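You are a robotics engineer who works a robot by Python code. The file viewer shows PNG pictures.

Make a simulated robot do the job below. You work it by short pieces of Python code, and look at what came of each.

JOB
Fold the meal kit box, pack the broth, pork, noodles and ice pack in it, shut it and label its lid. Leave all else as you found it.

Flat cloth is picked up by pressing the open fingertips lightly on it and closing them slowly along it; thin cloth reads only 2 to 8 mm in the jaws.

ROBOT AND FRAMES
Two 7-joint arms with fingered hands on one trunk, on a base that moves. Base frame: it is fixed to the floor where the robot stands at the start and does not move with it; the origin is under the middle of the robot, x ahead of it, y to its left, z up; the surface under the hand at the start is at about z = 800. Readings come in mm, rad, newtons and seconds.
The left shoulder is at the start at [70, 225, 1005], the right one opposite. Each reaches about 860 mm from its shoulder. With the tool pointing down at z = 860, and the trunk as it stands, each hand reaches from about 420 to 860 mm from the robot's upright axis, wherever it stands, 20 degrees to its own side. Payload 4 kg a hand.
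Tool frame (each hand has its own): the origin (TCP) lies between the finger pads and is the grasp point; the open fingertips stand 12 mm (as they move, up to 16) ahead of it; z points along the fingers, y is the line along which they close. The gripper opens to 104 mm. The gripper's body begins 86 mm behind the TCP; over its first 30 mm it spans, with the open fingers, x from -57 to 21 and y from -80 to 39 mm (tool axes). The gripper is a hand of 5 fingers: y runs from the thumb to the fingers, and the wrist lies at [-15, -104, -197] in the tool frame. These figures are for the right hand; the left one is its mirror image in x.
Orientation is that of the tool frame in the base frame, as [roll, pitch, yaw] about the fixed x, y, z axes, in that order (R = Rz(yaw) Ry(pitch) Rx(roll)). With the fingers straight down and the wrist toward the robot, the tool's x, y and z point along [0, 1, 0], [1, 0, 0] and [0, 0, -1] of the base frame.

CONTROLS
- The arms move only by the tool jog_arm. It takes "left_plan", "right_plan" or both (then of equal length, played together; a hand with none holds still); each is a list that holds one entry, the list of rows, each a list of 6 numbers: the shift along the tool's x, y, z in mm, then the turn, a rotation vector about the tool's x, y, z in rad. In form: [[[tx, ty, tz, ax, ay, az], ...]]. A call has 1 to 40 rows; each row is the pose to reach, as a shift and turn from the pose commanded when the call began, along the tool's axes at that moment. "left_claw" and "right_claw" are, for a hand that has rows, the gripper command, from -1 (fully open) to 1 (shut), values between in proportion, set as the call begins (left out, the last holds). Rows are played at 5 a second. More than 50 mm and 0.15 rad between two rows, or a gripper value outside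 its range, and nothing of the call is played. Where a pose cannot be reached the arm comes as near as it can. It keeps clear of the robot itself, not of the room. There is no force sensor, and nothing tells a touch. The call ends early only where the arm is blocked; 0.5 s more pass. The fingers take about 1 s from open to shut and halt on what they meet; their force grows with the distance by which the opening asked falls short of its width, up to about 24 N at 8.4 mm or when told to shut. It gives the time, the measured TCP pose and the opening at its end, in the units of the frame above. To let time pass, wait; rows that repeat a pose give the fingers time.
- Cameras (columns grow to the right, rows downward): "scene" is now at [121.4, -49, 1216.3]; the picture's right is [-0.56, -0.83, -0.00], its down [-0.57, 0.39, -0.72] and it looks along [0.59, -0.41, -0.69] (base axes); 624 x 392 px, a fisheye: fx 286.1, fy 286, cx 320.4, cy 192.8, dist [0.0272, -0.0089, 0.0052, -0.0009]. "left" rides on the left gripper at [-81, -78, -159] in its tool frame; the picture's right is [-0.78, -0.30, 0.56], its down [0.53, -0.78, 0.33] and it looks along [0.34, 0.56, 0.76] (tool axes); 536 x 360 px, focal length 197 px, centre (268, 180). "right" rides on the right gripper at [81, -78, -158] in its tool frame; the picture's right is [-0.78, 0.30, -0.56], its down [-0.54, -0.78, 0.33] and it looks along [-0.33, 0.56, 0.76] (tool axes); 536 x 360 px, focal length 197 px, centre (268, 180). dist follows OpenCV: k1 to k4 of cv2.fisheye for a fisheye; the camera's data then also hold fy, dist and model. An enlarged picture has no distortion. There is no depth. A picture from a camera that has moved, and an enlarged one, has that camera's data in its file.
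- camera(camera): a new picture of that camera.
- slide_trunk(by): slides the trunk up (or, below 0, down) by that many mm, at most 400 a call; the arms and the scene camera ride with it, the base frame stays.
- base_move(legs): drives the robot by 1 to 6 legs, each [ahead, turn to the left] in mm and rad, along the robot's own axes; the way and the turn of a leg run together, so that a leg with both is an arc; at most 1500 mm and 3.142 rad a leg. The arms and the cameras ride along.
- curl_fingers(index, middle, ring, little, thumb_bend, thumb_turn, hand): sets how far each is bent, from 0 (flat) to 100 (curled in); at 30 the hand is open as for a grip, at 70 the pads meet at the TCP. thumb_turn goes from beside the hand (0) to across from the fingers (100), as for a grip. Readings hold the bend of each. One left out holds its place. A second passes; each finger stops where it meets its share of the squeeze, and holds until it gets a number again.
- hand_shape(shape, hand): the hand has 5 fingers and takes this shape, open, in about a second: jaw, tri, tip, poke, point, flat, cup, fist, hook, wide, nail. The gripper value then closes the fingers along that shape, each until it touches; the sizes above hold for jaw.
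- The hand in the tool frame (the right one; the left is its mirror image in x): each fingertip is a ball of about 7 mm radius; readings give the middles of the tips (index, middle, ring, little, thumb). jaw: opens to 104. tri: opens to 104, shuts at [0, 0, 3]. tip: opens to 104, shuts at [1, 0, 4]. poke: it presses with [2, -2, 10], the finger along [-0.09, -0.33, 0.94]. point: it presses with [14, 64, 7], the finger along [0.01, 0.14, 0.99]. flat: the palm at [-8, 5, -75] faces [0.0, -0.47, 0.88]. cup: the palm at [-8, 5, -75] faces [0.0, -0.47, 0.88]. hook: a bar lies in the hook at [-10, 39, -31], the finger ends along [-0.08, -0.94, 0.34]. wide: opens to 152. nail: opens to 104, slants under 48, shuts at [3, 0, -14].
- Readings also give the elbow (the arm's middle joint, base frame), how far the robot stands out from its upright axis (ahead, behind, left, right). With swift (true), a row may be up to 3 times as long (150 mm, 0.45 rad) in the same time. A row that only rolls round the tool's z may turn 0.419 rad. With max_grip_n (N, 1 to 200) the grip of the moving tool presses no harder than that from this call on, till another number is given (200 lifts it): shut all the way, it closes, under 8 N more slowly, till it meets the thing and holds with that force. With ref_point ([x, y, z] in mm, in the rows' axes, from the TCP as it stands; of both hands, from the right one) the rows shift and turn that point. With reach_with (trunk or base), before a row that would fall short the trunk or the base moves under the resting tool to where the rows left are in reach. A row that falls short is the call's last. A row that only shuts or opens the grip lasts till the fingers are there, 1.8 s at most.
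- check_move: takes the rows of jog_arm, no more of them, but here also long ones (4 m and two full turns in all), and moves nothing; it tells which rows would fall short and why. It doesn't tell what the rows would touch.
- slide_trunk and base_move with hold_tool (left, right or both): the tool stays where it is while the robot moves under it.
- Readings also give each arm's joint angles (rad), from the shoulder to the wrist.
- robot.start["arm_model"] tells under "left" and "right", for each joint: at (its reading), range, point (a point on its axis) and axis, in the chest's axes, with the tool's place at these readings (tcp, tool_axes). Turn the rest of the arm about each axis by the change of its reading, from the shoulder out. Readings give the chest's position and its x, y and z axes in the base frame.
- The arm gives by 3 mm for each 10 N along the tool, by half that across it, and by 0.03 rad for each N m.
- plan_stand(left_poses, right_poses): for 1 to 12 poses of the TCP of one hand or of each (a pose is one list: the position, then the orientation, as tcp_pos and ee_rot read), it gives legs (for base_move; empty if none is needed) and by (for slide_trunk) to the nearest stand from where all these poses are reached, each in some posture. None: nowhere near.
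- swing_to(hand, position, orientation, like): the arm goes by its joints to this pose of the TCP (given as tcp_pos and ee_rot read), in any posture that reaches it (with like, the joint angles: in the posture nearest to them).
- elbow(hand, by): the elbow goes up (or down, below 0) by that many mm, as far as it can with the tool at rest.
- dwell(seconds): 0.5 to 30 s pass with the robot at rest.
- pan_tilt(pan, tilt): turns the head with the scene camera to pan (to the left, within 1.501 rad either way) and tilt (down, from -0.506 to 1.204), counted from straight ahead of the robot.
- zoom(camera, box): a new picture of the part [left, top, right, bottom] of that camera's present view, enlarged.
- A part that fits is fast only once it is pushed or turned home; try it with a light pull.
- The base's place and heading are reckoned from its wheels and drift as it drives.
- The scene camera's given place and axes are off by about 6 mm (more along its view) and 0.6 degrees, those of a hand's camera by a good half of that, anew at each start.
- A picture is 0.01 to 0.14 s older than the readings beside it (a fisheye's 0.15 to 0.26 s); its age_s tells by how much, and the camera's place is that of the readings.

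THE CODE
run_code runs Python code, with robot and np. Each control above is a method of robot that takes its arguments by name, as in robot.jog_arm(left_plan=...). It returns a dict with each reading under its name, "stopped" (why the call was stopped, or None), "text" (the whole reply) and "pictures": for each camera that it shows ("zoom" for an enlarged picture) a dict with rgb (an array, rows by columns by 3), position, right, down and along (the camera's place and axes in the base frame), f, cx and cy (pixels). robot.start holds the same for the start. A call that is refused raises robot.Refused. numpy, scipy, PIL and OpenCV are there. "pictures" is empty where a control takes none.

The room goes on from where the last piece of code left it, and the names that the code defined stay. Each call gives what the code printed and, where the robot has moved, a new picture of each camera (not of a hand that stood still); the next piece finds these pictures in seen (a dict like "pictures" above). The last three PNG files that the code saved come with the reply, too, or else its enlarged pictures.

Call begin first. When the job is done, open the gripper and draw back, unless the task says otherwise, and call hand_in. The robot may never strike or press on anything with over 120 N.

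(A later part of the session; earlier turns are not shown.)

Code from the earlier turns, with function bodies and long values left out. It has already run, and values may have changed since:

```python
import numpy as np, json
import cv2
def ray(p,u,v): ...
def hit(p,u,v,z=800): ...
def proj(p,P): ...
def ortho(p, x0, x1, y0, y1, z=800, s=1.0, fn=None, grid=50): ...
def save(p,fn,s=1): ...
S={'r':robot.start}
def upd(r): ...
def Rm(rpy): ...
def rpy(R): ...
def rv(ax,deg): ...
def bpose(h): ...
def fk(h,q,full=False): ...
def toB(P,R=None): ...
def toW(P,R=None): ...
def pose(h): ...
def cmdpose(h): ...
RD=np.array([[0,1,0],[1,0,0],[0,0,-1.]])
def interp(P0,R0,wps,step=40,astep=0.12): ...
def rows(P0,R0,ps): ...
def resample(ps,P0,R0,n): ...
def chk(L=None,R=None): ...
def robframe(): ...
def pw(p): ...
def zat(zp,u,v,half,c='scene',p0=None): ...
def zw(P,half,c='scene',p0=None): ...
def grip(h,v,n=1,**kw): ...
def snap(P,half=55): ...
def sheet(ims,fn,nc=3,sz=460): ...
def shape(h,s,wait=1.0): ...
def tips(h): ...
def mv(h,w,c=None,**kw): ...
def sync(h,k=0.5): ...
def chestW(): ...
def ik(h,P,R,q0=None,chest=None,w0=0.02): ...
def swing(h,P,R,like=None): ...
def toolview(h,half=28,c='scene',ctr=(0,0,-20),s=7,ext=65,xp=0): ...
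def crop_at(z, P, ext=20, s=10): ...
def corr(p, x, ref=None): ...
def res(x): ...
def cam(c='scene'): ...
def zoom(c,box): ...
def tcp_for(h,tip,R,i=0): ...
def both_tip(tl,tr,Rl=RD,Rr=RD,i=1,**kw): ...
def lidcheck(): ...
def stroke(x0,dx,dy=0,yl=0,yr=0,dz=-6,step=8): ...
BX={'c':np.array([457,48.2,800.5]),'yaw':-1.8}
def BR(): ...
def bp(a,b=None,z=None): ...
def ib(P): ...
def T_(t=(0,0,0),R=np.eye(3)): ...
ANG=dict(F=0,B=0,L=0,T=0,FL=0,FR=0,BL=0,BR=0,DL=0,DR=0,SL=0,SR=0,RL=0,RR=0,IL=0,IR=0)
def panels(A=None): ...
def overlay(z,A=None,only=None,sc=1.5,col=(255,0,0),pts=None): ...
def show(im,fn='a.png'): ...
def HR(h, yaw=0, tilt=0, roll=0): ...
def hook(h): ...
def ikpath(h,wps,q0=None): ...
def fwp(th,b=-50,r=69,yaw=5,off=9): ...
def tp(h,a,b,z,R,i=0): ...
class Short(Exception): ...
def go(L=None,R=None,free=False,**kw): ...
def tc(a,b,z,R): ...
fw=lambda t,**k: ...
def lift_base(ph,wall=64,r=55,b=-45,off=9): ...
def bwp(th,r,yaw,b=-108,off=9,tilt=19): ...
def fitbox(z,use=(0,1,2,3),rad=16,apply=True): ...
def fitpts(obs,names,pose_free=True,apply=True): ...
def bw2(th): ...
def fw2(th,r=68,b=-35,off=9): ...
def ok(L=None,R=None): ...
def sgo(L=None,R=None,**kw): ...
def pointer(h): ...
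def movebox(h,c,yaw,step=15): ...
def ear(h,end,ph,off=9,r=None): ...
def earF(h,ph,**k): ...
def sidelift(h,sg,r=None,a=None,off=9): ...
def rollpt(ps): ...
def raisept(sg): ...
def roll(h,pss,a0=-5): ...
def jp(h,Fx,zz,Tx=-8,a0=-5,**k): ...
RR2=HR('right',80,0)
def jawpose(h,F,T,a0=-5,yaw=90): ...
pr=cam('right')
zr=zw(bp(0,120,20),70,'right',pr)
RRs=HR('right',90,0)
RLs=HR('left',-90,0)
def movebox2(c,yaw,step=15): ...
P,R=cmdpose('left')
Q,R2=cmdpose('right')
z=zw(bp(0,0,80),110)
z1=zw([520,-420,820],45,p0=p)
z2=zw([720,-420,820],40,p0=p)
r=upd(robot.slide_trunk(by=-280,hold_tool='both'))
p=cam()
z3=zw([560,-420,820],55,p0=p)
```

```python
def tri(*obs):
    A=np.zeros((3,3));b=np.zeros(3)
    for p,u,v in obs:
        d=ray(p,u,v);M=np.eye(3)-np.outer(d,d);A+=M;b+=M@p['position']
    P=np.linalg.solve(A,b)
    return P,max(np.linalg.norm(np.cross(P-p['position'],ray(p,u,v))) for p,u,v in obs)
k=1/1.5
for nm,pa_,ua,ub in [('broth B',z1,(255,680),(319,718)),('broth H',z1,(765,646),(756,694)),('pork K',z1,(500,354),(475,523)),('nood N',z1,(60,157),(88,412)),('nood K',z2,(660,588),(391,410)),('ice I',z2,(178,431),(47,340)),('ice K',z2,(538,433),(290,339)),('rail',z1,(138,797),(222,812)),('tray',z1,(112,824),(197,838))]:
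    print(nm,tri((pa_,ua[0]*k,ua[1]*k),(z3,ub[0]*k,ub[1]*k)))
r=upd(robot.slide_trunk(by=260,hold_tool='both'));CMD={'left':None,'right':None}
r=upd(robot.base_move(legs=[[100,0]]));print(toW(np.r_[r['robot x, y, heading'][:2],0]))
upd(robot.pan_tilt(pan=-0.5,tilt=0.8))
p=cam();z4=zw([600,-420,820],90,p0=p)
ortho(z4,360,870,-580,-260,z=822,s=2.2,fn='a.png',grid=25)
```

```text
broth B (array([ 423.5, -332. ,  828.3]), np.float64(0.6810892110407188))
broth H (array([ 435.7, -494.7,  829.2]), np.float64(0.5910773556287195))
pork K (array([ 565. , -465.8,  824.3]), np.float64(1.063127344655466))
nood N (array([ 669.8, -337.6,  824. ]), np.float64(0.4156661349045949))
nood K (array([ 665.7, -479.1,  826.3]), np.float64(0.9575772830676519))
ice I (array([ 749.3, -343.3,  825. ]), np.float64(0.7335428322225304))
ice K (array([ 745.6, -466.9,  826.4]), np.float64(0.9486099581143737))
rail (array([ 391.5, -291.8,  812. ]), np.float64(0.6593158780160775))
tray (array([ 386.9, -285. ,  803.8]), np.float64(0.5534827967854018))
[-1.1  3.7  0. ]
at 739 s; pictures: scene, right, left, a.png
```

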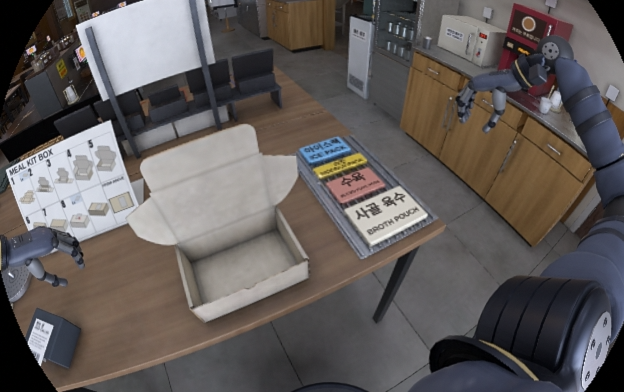

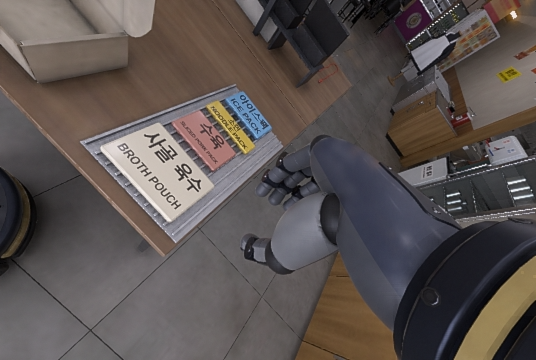

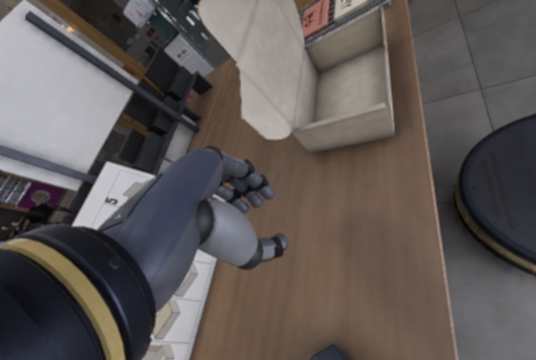

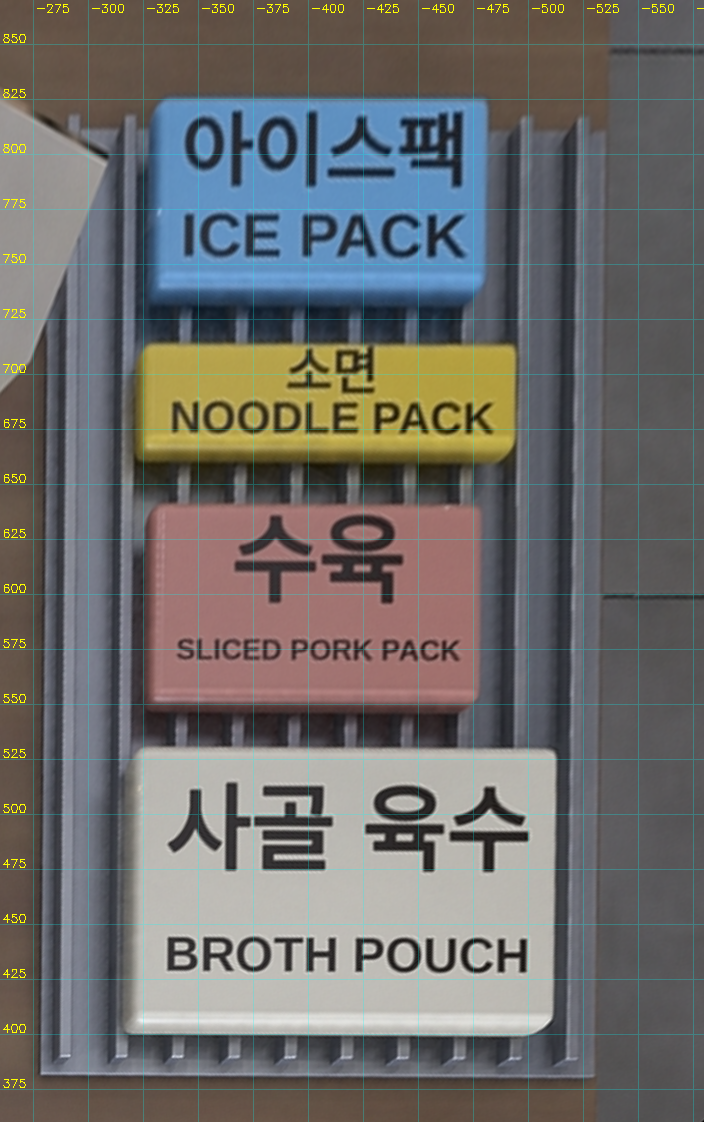

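```python
sgo(R=([465,-405,960],RD),free=True)
shape('right','wide',2.0)
for c in (-1,-0.8,-0.6):
    r=grip('right',c,6);print(c,r['right_grip_width'],r['right_fingertips'])
a=toolview('right',half=70,ctr=(0,0,-50),s=4.5,ext=110)
show(a,'a.png')
```

```text
right at [ 468.5 -407.8  958.4] err [ 3.5 -2.8 -1.6] ang 0.2 w 35.0 q [1.94, 1.59, -2.0, 2.09, 1.18, -0.96, 0.62]
-1 151.9 [[6.0, 83.4, -15.3], [-10.7, 83.6, -12.8], [-28.5, 82.9, -16.5], [-46.4, 77.8, -37.8], [0.1, -84.3, -14.9]]
-0.8 138.9 [[5.9, 75.4, -8.4], [-10.6, 74.7, -7.0], [-27.7, 75.9, -10.7], [-44.1, 70.8, -31.1], [-0.9, -75.9, -9.5]]
-0.6 123.5 [[5.9, 66.9, -2.9], [-10.9, 68.1, -1.1], [-28.8, 69.2, -5.6], [-42.4, 66.4, -25.0], [-0.5, -68.0, -2.5]]
Traceback (most recent call last):
  File "code96", line 6, in <module>
    a=toolview('right',half=70,ctr=(0,0,-50),s=4.5,ext=110)
  File "code24", line 11, in toolview
    cv2.circle(im,(int((ys[0]-t[1])*s),int((t[2]-zs[0])*s)),7*s,(255,255,0),1)
    ~~~~~~~~~~^^^^^^^^^^^^^^^^^^^^^^^^^^^^^^^^^^^^^^^^^^^^^^^^^^^^^^^^^^^^^^^^
cv2.error: OpenCV(4.12.0) :-1: error: (-5:Bad argument) in function 'circle'
> Overload resolution failed:
>  - Argument 'radius' is required to be an integer
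>  - Argument 'radius' is required to be an integer
at 750 s; pictures: scene, right, 758_zoom.png
```

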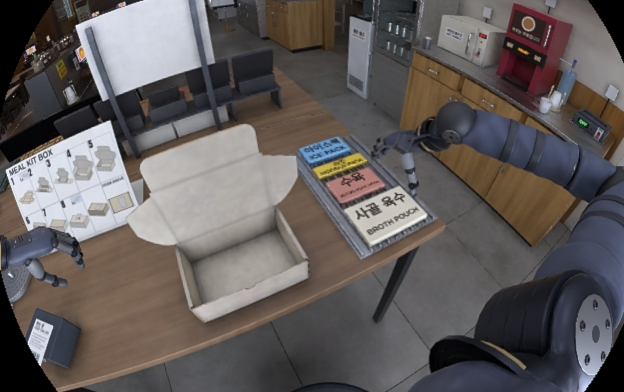

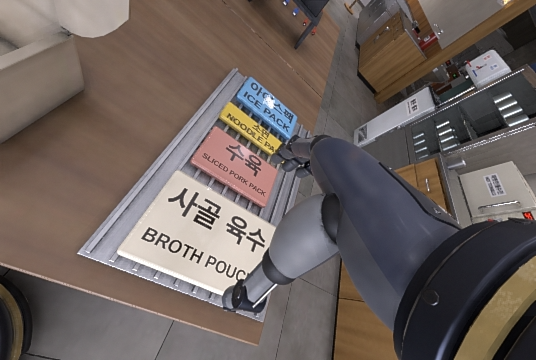

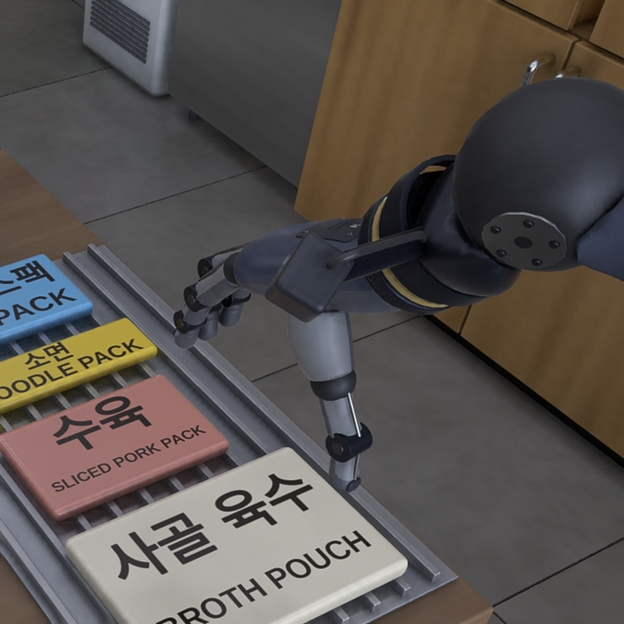

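```python
sgo(R=([466.5,-413,870],RD),rc=-0.76,free=True);go(R=([466.5,-413,845],RD),free=True);go(R=([466.5,-413,838],RD),free=True)
print(tips('right'),S['r']['right_grip_width'])
go(R=([466.5,-413,815.5],RD),step=6);print(tips('right'))
p=cam();z=zw([466,-400,830],45,p0=p)
pr=cam('right');zr=zw([500,-413,820],70,'right',pr)
```

```text
right at [ 467.  -413.3  868.7] err [ 0.5 -0.3 -1.3] ang 0.2 w 133.3 q [1.75, 1.54, -2.11, 2.02, 0.95, -0.71, 0.78]
right at [ 466.  -413.   845.1] err [-0.5  0.   0.1] ang 0.4 w 133.3 q [1.69, 1.51, -2.13, 2.0, 0.87, -0.66, 0.86]
right at [ 468.1 -413.2  838.8] err [ 1.6 -0.2  0.8] ang 0.4 w 133.3 q [1.68, 1.5, -2.14, 1.98, 0.84, -0.64, 0.88]
[[ 541.6 -406.9  845.2]
 [ 542.1 -424.   843.5]
 [ 543.6 -441.3  848.6]
 [ 537.5 -456.5  869.6]
 [ 395.  -413.5  846. ]] 133.3
right at [ 465.9 -412.2  815.8] err [-0.6  0.8  0.3] ang 0.1 w 133.4 q [1.61, 1.46, -2.16, 1.95, 0.76, -0.58, 0.97]
[[ 539.4 -406.   822.5]
 [ 539.9 -423.1  820.6]
 [ 541.4 -440.4  825.6]
 [ 535.2 -455.8  846.5]
 [ 392.8 -412.7  822.8]]
at 753 s; pictures: scene, right, 766_zoom.png, 768_zoom.png
```

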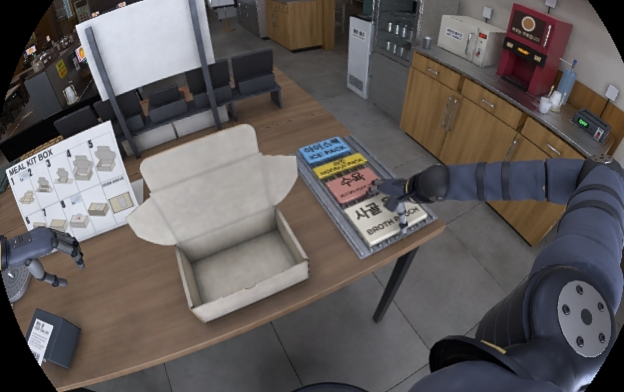

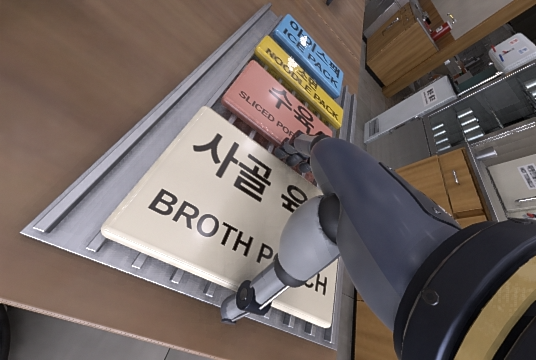

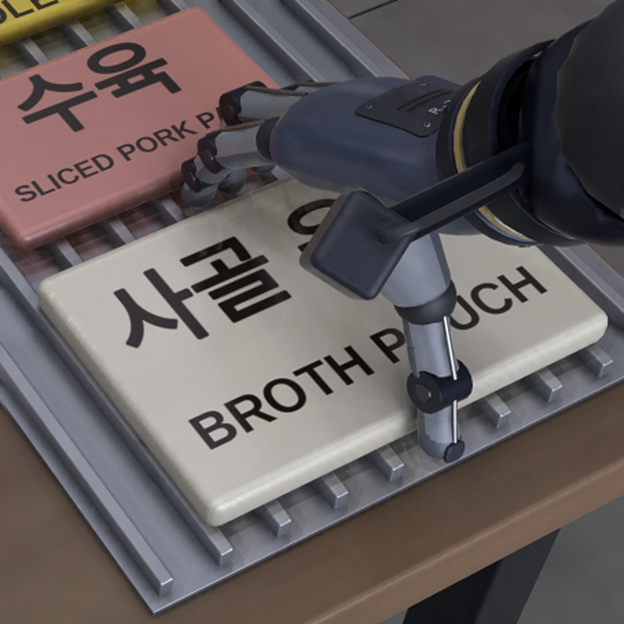

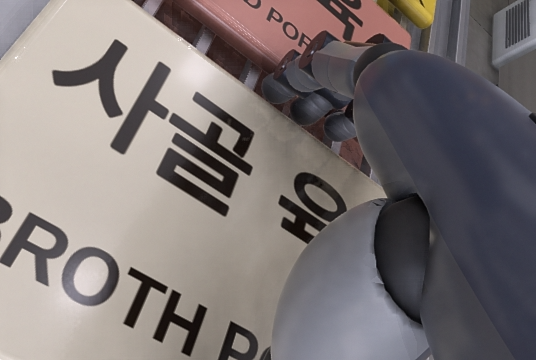

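```python
go(R=([466.5,-413,814],RD),step=2)
r=grip('right',1,8,max_grip_n=18);print(r['right_grip_width'],tips('right'))
go(R=([466.5,-413,845],RD),step=5);print(S['r']['right_grip_width'],tips('right'))
p=cam();z=zw([466,-400,840],45,p0=p)
```

```text
right at [ 467.  -414.2  813.3] err [ 0.5 -1.2 -0.7] ang 0.2 w 133.4 q [1.61, 1.46, -2.16, 1.94, 0.75, -0.57, 0.97]
119.0 [[ 534.6 -407.2  821.5]
 [ 534.3 -424.6  819.7]
 [ 533.6 -441.6  822.5]
 [ 524.6 -457.   839.4]
 [ 402.2 -413.5  821. ]]
right at [ 467.7 -413.3  845.1] err [ 1.2 -0.3  0.1] ang 0.3 w 110.3 q [1.66, 1.51, -2.11, 1.99, 0.87, -0.65, 0.86]
110.3 [[ 529.4 -406.9  844.7]
 [ 528.8 -424.4  841.7]
 [ 528.7 -440.3  846.2]
 [ 521.8 -456.8  864.1]
 [ 401.  -412.8  846.8]]
at 758 s; pictures: scene, right, 774_zoom.png
```

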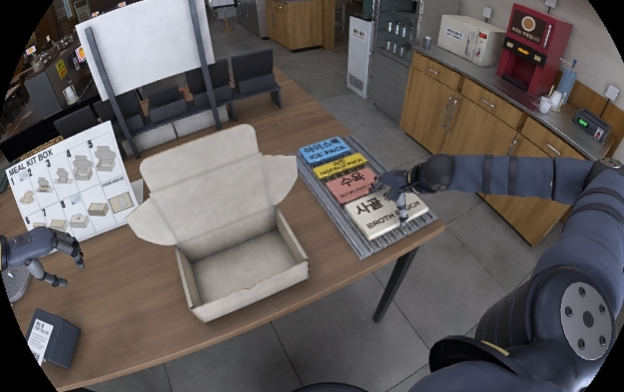

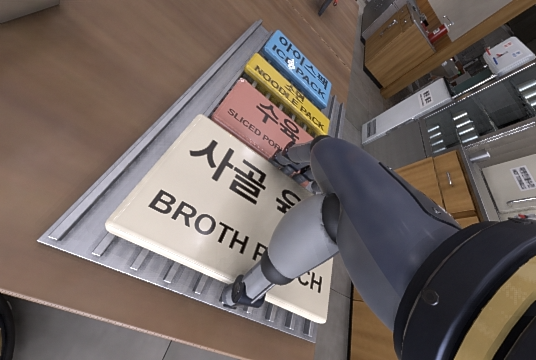

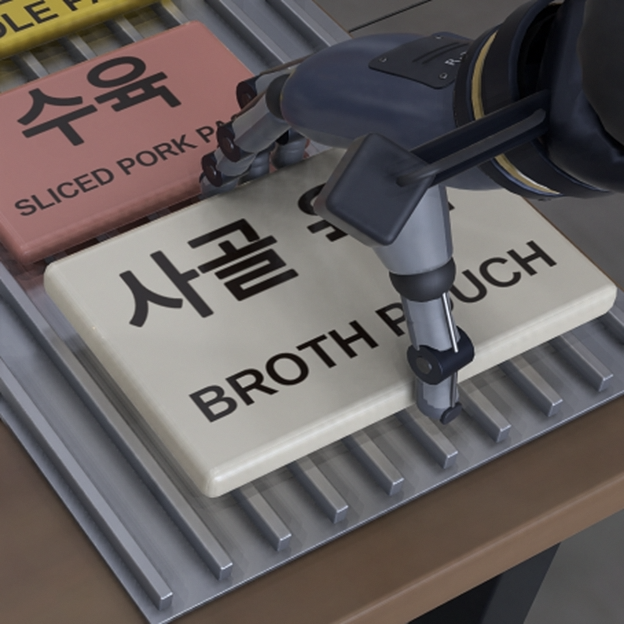

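```python
for zz in (840,845,850,855,860): print(zz,hit(z,212,420,zz),hit(z,543,243,zz))
r=upd(robot.dwell(seconds=2));print(r['right_grip_width'],tips('right'))
pr=cam('right');zr=zw([402,-413,845],35,'right',pr);zr=zw([525,-413,845],35,'right',pr)
z=zw([402,-413,845],14,p0=cam())
```

```text
840 [ 435.1 -337.9  840. ] [ 444.  -505.1  840. ]
845 [ 432.3 -335.2  845. ] [ 441.1 -500.9  845. ]
850 [ 429.5 -332.5  850. ] [ 438.2 -496.6  850. ]
855 [ 426.7 -329.8  855. ] [ 435.3 -492.4  855. ]
860 [ 423.8 -327.1  860. ] [ 432.4 -488.1  860. ]
110.0 [[ 529.5 -407.1  844.3]
 [ 528.9 -424.6  841.3]
 [ 528.2 -440.1  845.4]
 [ 521.9 -457.   863.7]
 [ 401.1 -413.   846.4]]
at 760 s; pictures: scene, 778_zoom.png, 779_zoom.png, 781_zoom.png
```

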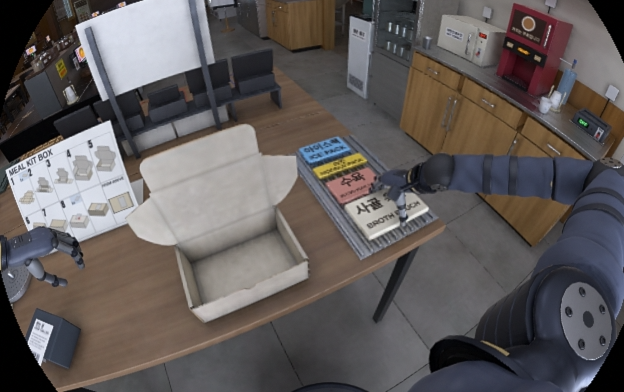

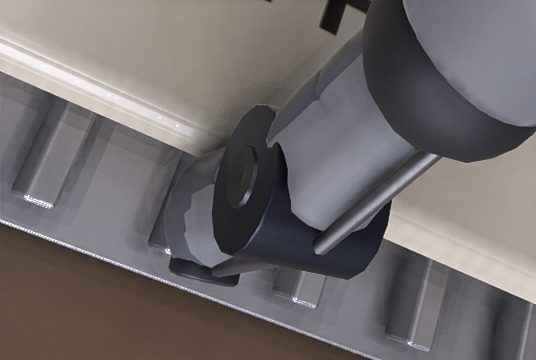

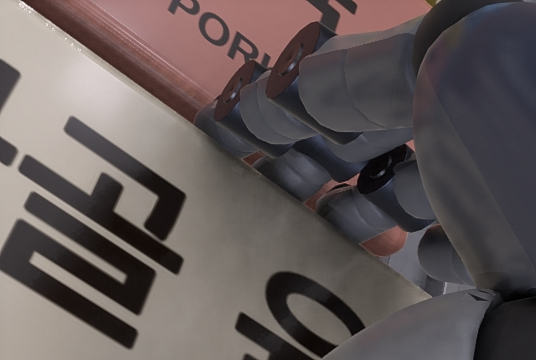

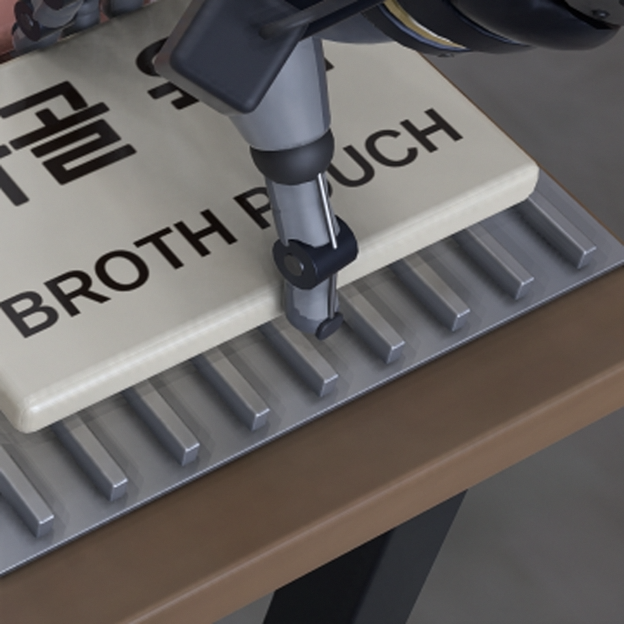

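```python
upd(robot.pan_tilt(pan=0,tilt=0.85))
z=zw(bp(0,0,60),110);show(overlay(z,only=['F','B','SL','SR','L']),'a.png')
sgo(R=[([466.5,-413,925],RD),([470,-200,925],RD),(bp(-6,1,122),RD)],step=18,free=True)
print(S['r']['right_grip_width'],ib(tips('right')))
z=zw(bp(0,0,80),100);show(overlay(z,only=['F','B','SL','SR','L']),'b.png')
```

```text
right at [484.7 -27.9 922.7] err [0.7 1.1 0.2] ang 0.1 w 110.1 q [1.65, 0.44, -1.85, 2.06, 0.87, -1.4, 1.76]
110.1 [[ 56.8   8.6 121.9]
 [ 54.8  -8.7 117.8]
 [ 55.  -24.5 122.1]
 [ 48.8 -41.4 141.2]
 [-72.4   2.6 124.1]]
at 767 s; pictures: scene, right, a.png, b.png
```

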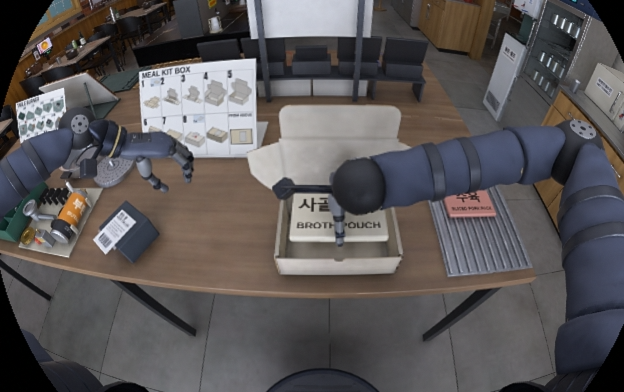

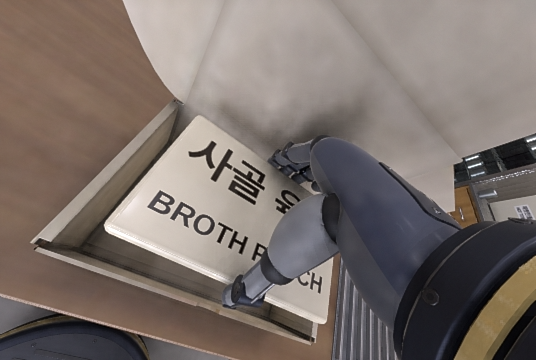

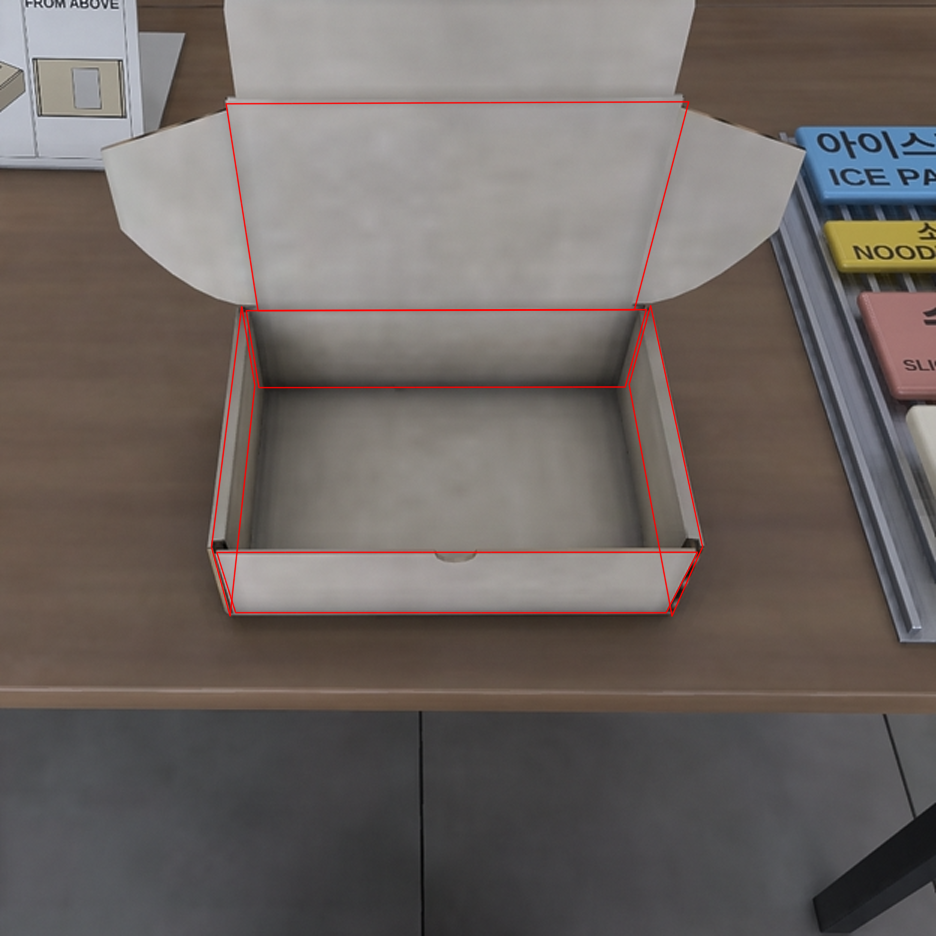

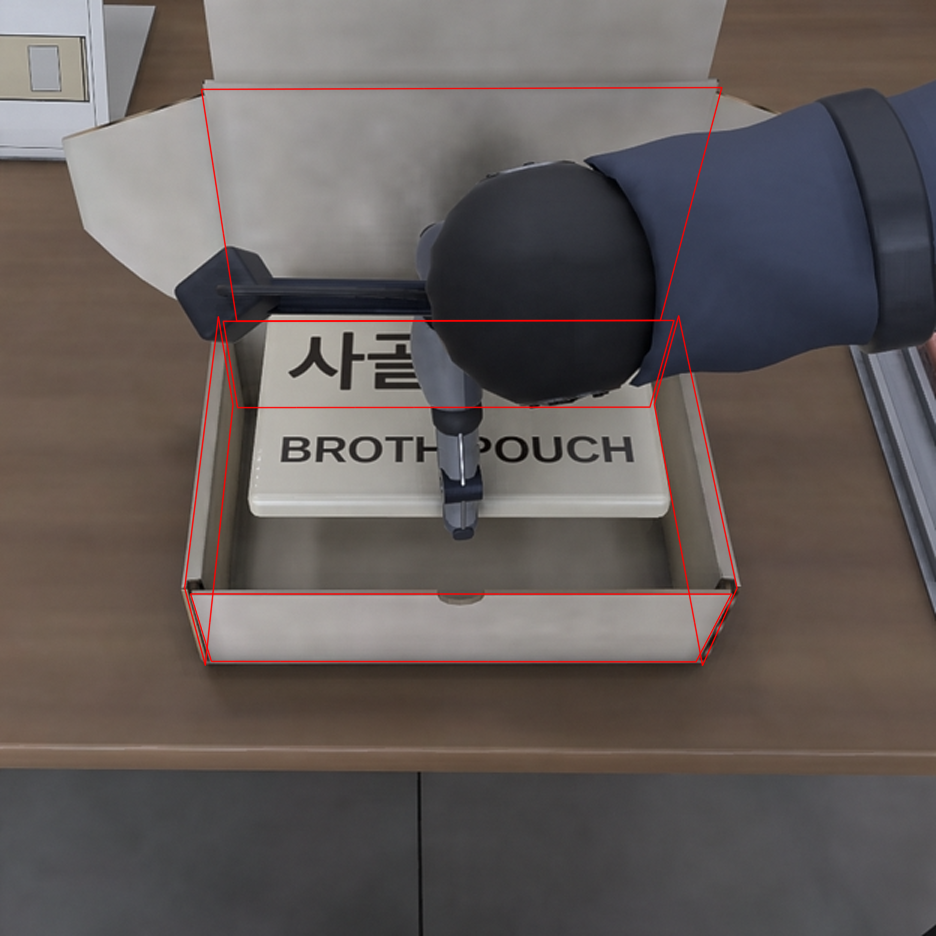

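```python
go(R=(bp(2.5,1,118),RD),free=True,step=5)
go(R=(bp(2.5,1,75),RD),step=8);print(ib(tips('right')))
go(R=(bp(2.5,1,13),RD),step=8);print(ib(tips('right')),S['r']['right_grip_width'])
z=zw(bp(0,0,80),100);show(overlay(z,only=['F','B','SL','SR','L']),'b.png')
```

```text
right at [493.2 -29.9 919. ] err [ 0.7 -0.9  0.5] ang 0.2 w 110.1 q [1.64, 0.44, -1.85, 2.03, 0.86, -1.38, 1.74]
right at [492.8 -30.4 875.4] err [ 0.3 -1.4 -0.1] ang 0.2 w 110.1 q [1.55, 0.42, -1.91, 1.99, 0.74, -1.34, 1.78]
[[ 63.8   6.5  73.6]
 [ 62.9 -11.1  70.7]
 [ 63.2 -26.9  74.9]
 [ 56.9 -43.9  94. ]
 [-64.3  -0.1  76.7]]
right at [494.2 -29.7 813.8] err [ 1.7 -0.7  0.3] ang 0.4 w 110.1 q [1.44, 0.39, -1.97, 1.91, 0.61, -1.29, 1.83]
[[ 66.1   6.5  12.4]
 [ 64.3 -10.4   9.3]
 [ 64.5 -26.3  13.5]
 [ 58.2 -43.3  32.5]
 [-62.9   0.6  14.8]] 110.1
at 772 s; pictures: scene, right, b.png
```

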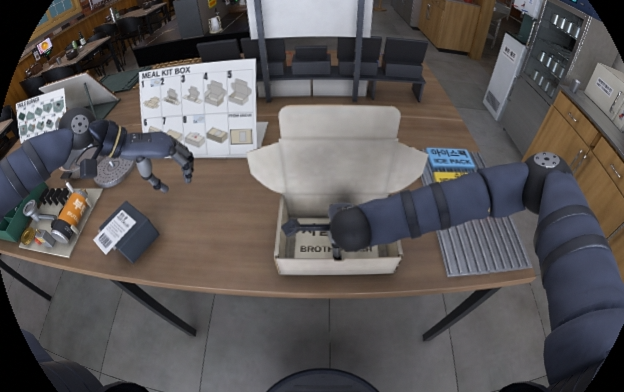

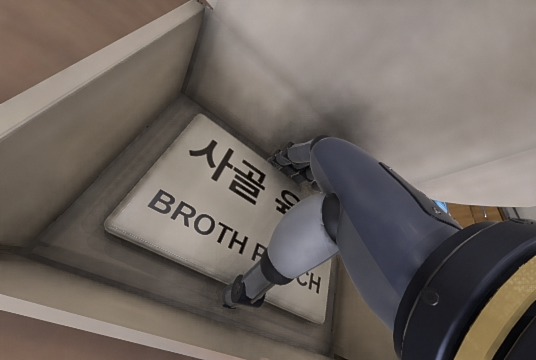

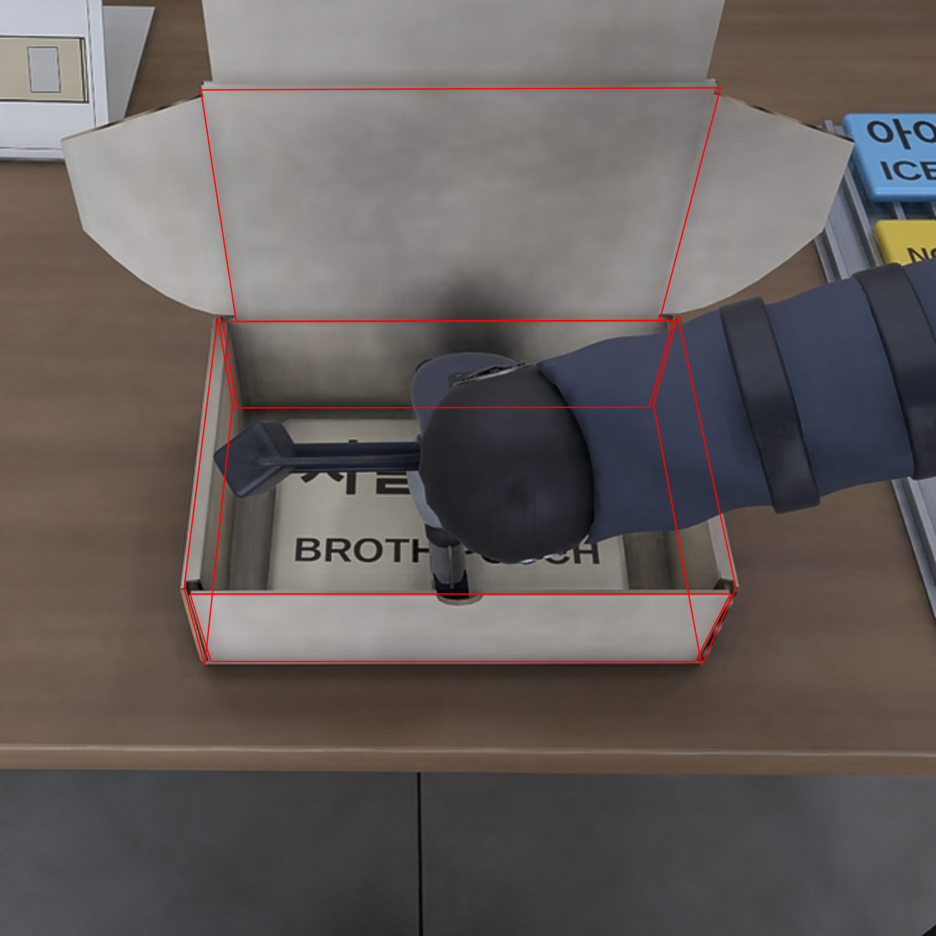

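```python
go(R=(bp(2,1,10.5),RD),step=1.5)
r=grip('right',-0.65,6);print(r['right_grip_width'],ib(tips('right')))
go(R=(bp(2,1,35),RD),step=5)
r=grip('right',-0.3,4,max_grip_n=200)
go(R=(bp(-5,1,130),RD),step=20,free=True)
sgo(R=[([470,-250,935],RD),([590,-400,900],RD)],free=True)
shape('right','jaw',1.0);r=grip('right',-0.9,6);print(r['right_grip_width'],r['right_fingertips'])
z=zw(bp(0,0,40),90);show(overlay(z,only=['F','B','SL','SR','L']),'b.png')
```

```text
right at [493.4 -29.4 814. ] err [ 1.4 -0.4  3. ] ang 0.9 w 110.2 q [1.44, 0.39, -1.98, 1.91, 0.6, -1.29, 1.84]
125.1 [[ 74.2   5.2  15.4]
 [ 72.8 -11.6  13.7]
 [ 73.3 -27.   16.2]
 [ 66.7 -43.2  33.4]
 [-63.1  -0.3  12.9]]
right at [493.3 -29.5 836. ] err [ 1.3 -0.5  0.5] ang 0.3 w 125.9 q [1.48, 0.4, -1.96, 1.94, 0.66, -1.3, 1.82]
right at [487.4 -29.5 929.7] err [ 2.4 -0.5 -0.8] ang 0.2 w 98.1 q [1.63, 0.44, -1.82, 2.06, 0.86, -1.41, 1.74]
right at [ 586.8 -400.1  901.9] err [-3.2 -0.1  1.9] ang 0.2 w 98.1 q [1.66, 1.2, -1.95, 1.64, 1.18, -0.71, 0.67]
97.2 [[5.7, 52.1, 5.3], [-10.8, 55.9, 4.1], [-27.4, 56.0, 0.2], [-42.5, 54.3, -18.1], [-0.3, -57.2, 2.0]]
at 787 s; pictures: scene, right, b.png
```

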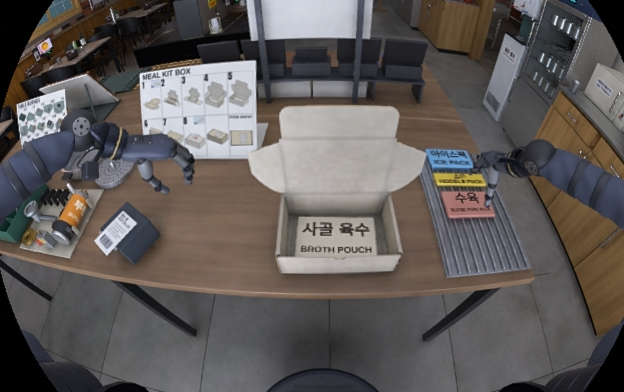

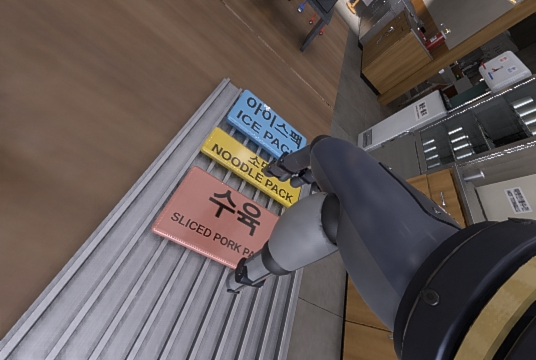

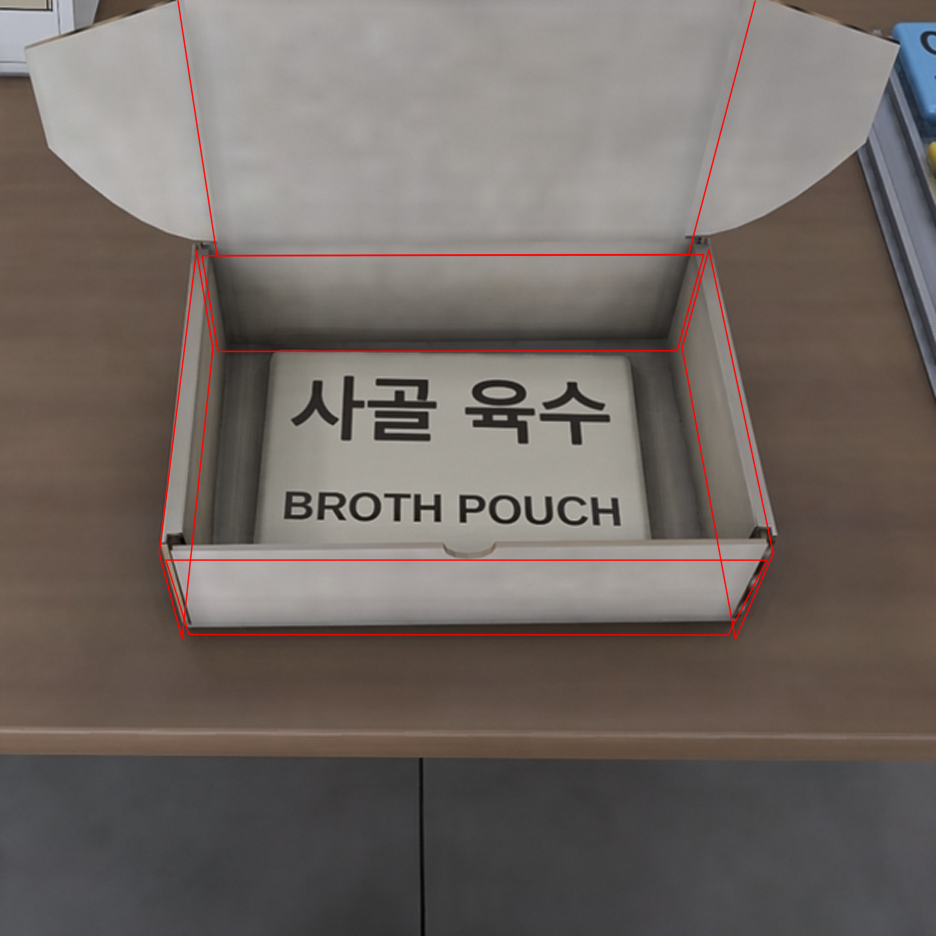

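```python
BX['c'][:2]=[496,-30];BX['yaw']=0.6
def pick(x,y,c,zz=820.0,force=14):
    sgo(R=([x,y,865],RD),rc=c,free=True);go(R=([x,y,845],RD),free=True,quiet=True);go(R=([x,y,838],RD),free=True,quiet=True)
    print(tips('right')[[0,1,2,4]],S['r']['right_grip_width'])
    go(R=([x,y,zz],RD),step=5)
    r=grip('right',1,8,max_grip_n=force);print(r['right_grip_width'],tips('right')[[0,1,2,4]])
    go(R=([x,y,zz+35],RD),step=6);print(S['r']['right_grip_width'],tips('right')[[0,1,2,4]])
pick(596.5,-398,-1)
z=zw([596,-400,850],35)
```

```text
right at [ 596.7 -398.   865.8] err [0.2 0.  0.8] ang 0.2 w 97.2 q [1.61, 1.13, -2.0, 1.57, 1.14, -0.62, 0.73]
[[ 654.9 -391.4  834.5]
 [ 655.6 -408.7  834.4]
 [ 656.7 -424.7  837. ]
 [ 538.  -397.   836.6]] 97.2
right at [ 595.1 -400.1  820.5] err [-1.4 -2.1  0.5] ang 0.3 w 97.2 q [1.5, 1.1, -2.0, 1.52, 1.05, -0.54, 0.8]
84.1 [[ 643.2 -393.5  817.2]
 [ 644.9 -411.   817.7]
 [ 643.3 -427.   821.5]
 [ 545.3 -398.4  818.8]]
right at [ 594.5 -399.6  855.5] err [-2.  -1.6  0.5] ang 0.3 w 84.1 q [1.56, 1.14, -1.97, 1.57, 1.11, -0.62, 0.74]
84.1 [[ 642.8 -393.9  851.3]
 [ 644.6 -411.4  851.8]
 [ 643.6 -427.3  855.6]
 [ 544.9 -398.9  852.7]]
at 795 s; pictures: scene, right, 818_zoom.png
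```

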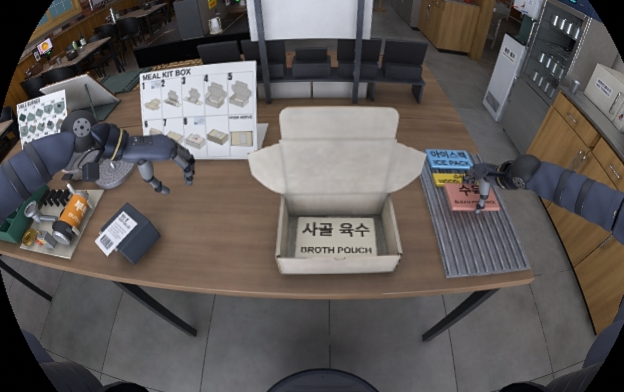

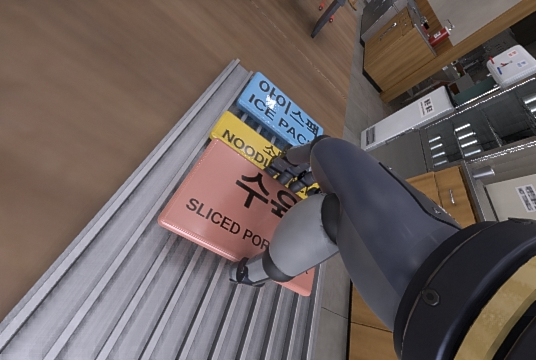

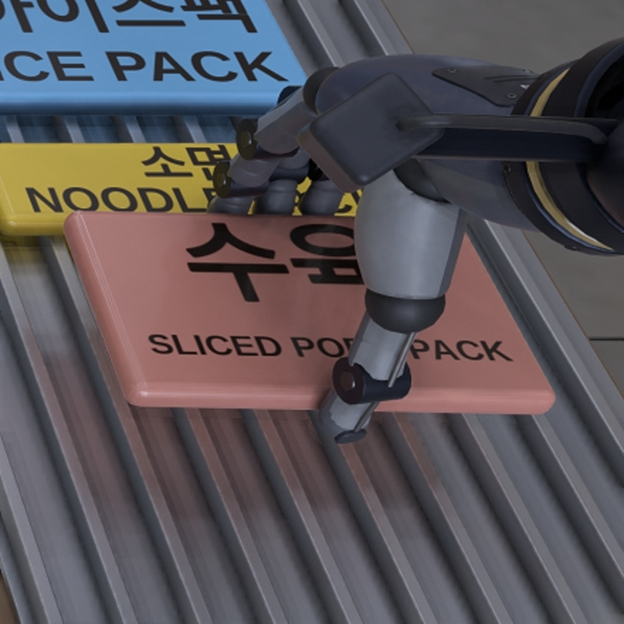

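```python
def place(a,b,zz,copen):
    P,R=cmdpose('right')
    sgo(R=[(np.r_[P[:2],920],RD),([485,-370,920],RD),([485,-200,920],RD),(bp(a-5,b,118),RD)],step=22,free=True)
    go(R=(bp(a,b,zz+25),RD),step=12,free=True)
    go(R=(bp(a,b,zz),RD),step=4)
    r=grip('right',copen,6,max_grip_n=200);print(r['right_grip_width'],ib(tips('right'))[[0,1,4]])
    go(R=(bp(a,b,zz+25),RD),step=8,quiet=True);go(R=(bp(a-5,b,122),RD),step=20,free=True)
    sgo(R=[([480,-300,935],RD),([560,-400,920],RD)],free=True)
place(2,5,29.5,-1)
z=zw(bp(0,0,40),90);show(overlay(z,only=['F','B','SL','SR','L']),'b.png')
z=zw([730,-400,820],45);ortho(z,630,850,-520,-290,z=822,s=3,fn='a.png',grid=25)
```

```text
right at [491.3 -24.2 917.8] err [-1.7  0.8 -0.7] ang 0.4 w 84.7 q [1.61, 0.42, -1.84, 2.02, 0.84, -1.4, 1.75]
right at [497.5 -26.7 855.4] err [-0.5 -1.7  0.4] ang 0.3 w 84.7 q [1.48, 0.4, -1.91, 1.94, 0.69, -1.33, 1.77]
right at [499.  -24.8 830.8] err [1.  0.2 0.8] ang 0.3 w 84.4 q [1.45, 0.38, -1.94, 1.9, 0.65, -1.3, 1.79]
104.0 [[ 62.1  10.1  25.3]
 [ 62.8  -6.4  24.9]
 [-57.4   5.2  27.6]]
right at [492.9 -25.4 921.2] err [-0.1 -0.4 -1.3] ang 0.2 w 104.0 q [1.59, 0.43, -1.83, 2.02, 0.83, -1.41, 1.74]
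right at [ 561.3 -400.6  919.4] err [ 1.3 -0.6 -0.6] ang 0.1 w 104.0 q [1.74, 1.28, -1.98, 1.76, 1.16, -0.77, 0.69]
at 811 s; pictures: scene, right, b.png, a.png
```

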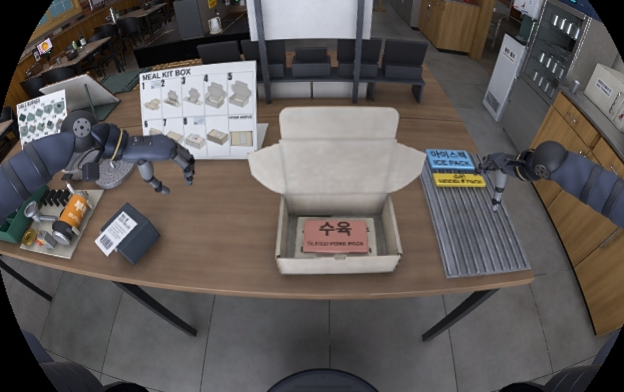

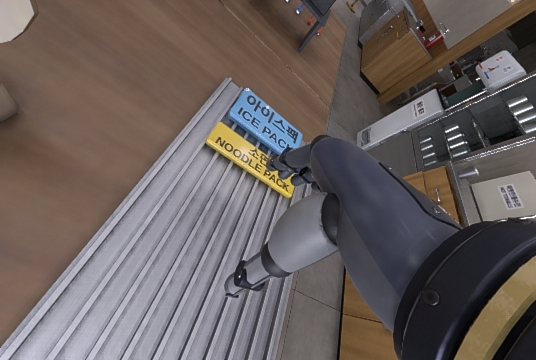

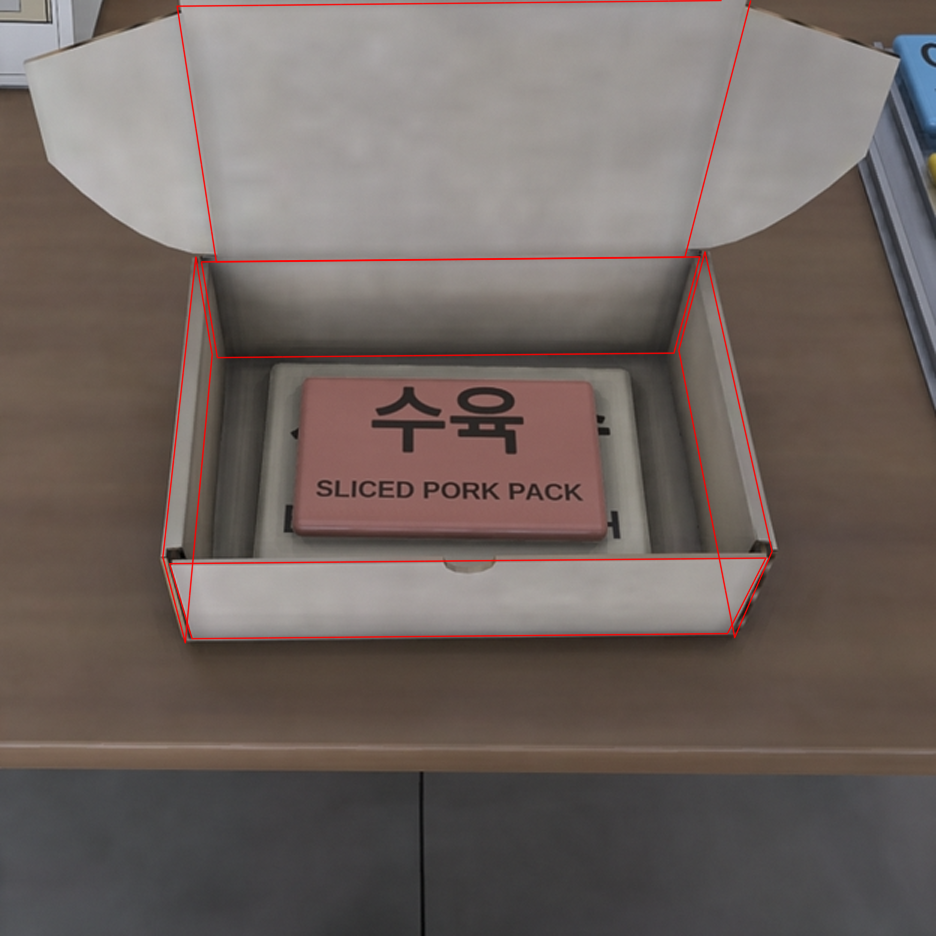

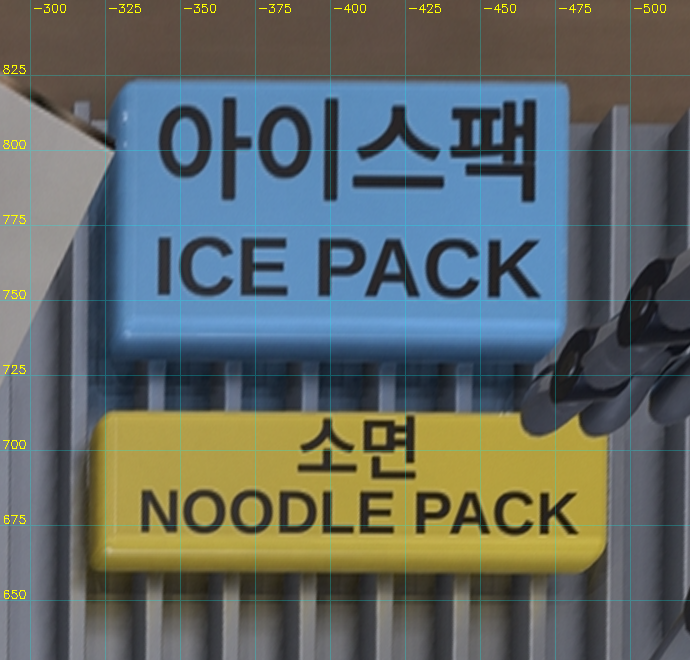

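```python
import inspect
p=cam('scene')
print(pose('right'),pose('left'))
```

```text
(array([ 561.3, -400.6,  919.4]), array([[ 0.,  1., -0.],
       [ 1., -0., -0.],
       [-0., -0., -1.]])) (array([503.7, 301.3, 999.9]), array([[ 0.9,  0.5,  0. ],
       [ 0.5, -0.9, -0.1],
       [-0. ,  0.1, -1. ]]))
at 811 s; pictures: none, as the robot has not moved
```

```python
r=upd(robot.pan_tilt(pan=-0.45,tilt=0.8))
p=cam('scene')
z=zw([735,-405,820],75,p0=p)
show(z['rgb'],'a.png')
o=ortho(z,600,880,-540,-270,822,3,'b.png',20)
```

```text
at 813 s; pictures: scene, a.png, b.png
```

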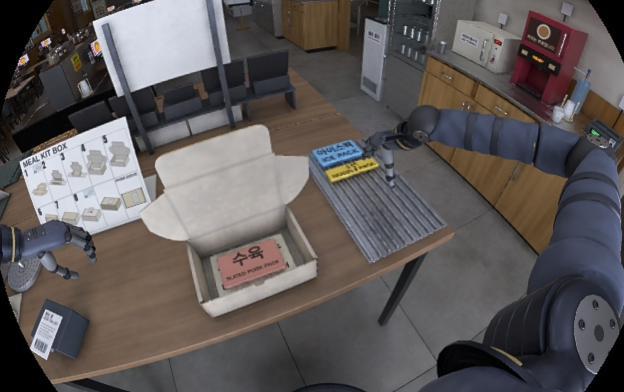

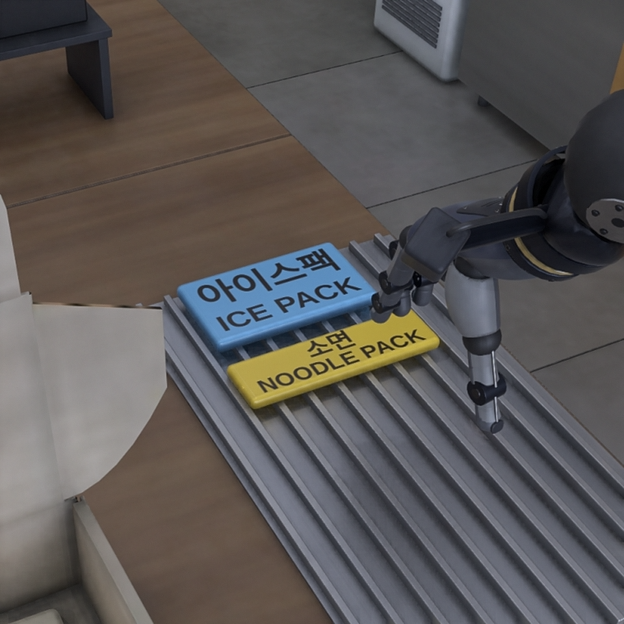

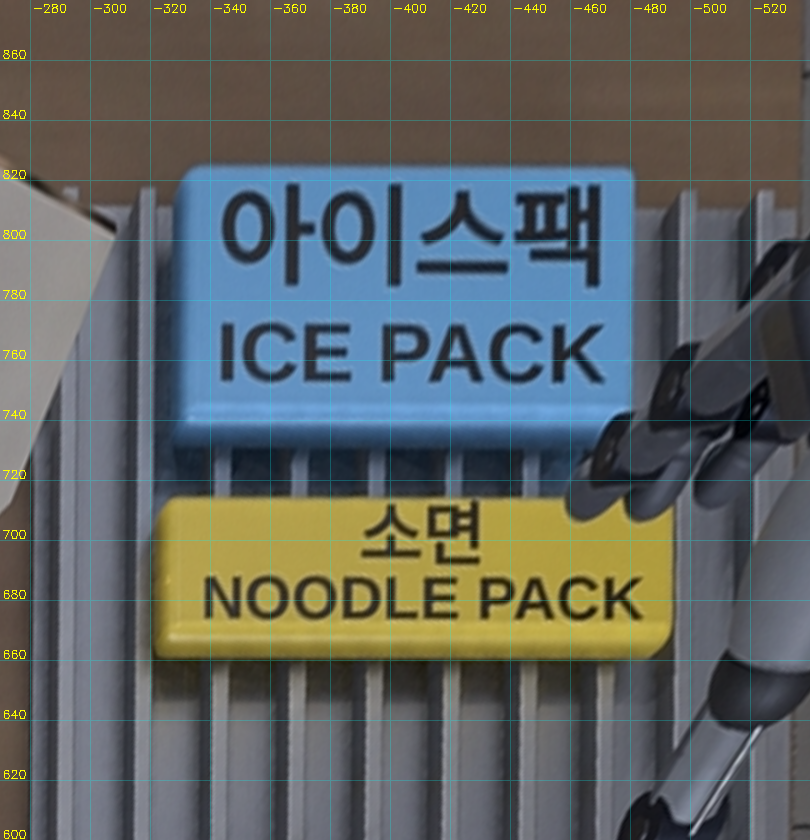

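```python
sgo(R=([640,-402,900],RD),rc=-0.15,free=True)
sgo(R=([690,-402,865],RD),free=True)
go(R=([690,-402,845],RD),free=True,quiet=True)
print(tips('right'),S['r']['right_grip_width'])
z=zw([705,-405,825],50)
show(z['rgb'],'a.png')
```

```text
right at [ 639.1 -402.2  900.3] err [-0.9 -0.2  0.3] ang 0.2 w 53.7 q [1.62, 1.04, -1.93, 1.41, 1.31, -0.68, 0.56]
right at [ 692.2 -402.7  866.6] err [ 2.2 -0.7  1.6] ang 0.4 w 59.4 q [1.5, 0.86, -1.88, 1.09, 1.48, -0.6, 0.35]
[[ 728.7 -397.   840.1]
 [ 728.9 -413.4  840.7]
 [ 728.9 -429.7  845.5]
 [ 730.7 -444.2  856.5]
 [ 653.5 -402.9  841.8]] 59.4
at 815 s; pictures: scene, right, a.png
```

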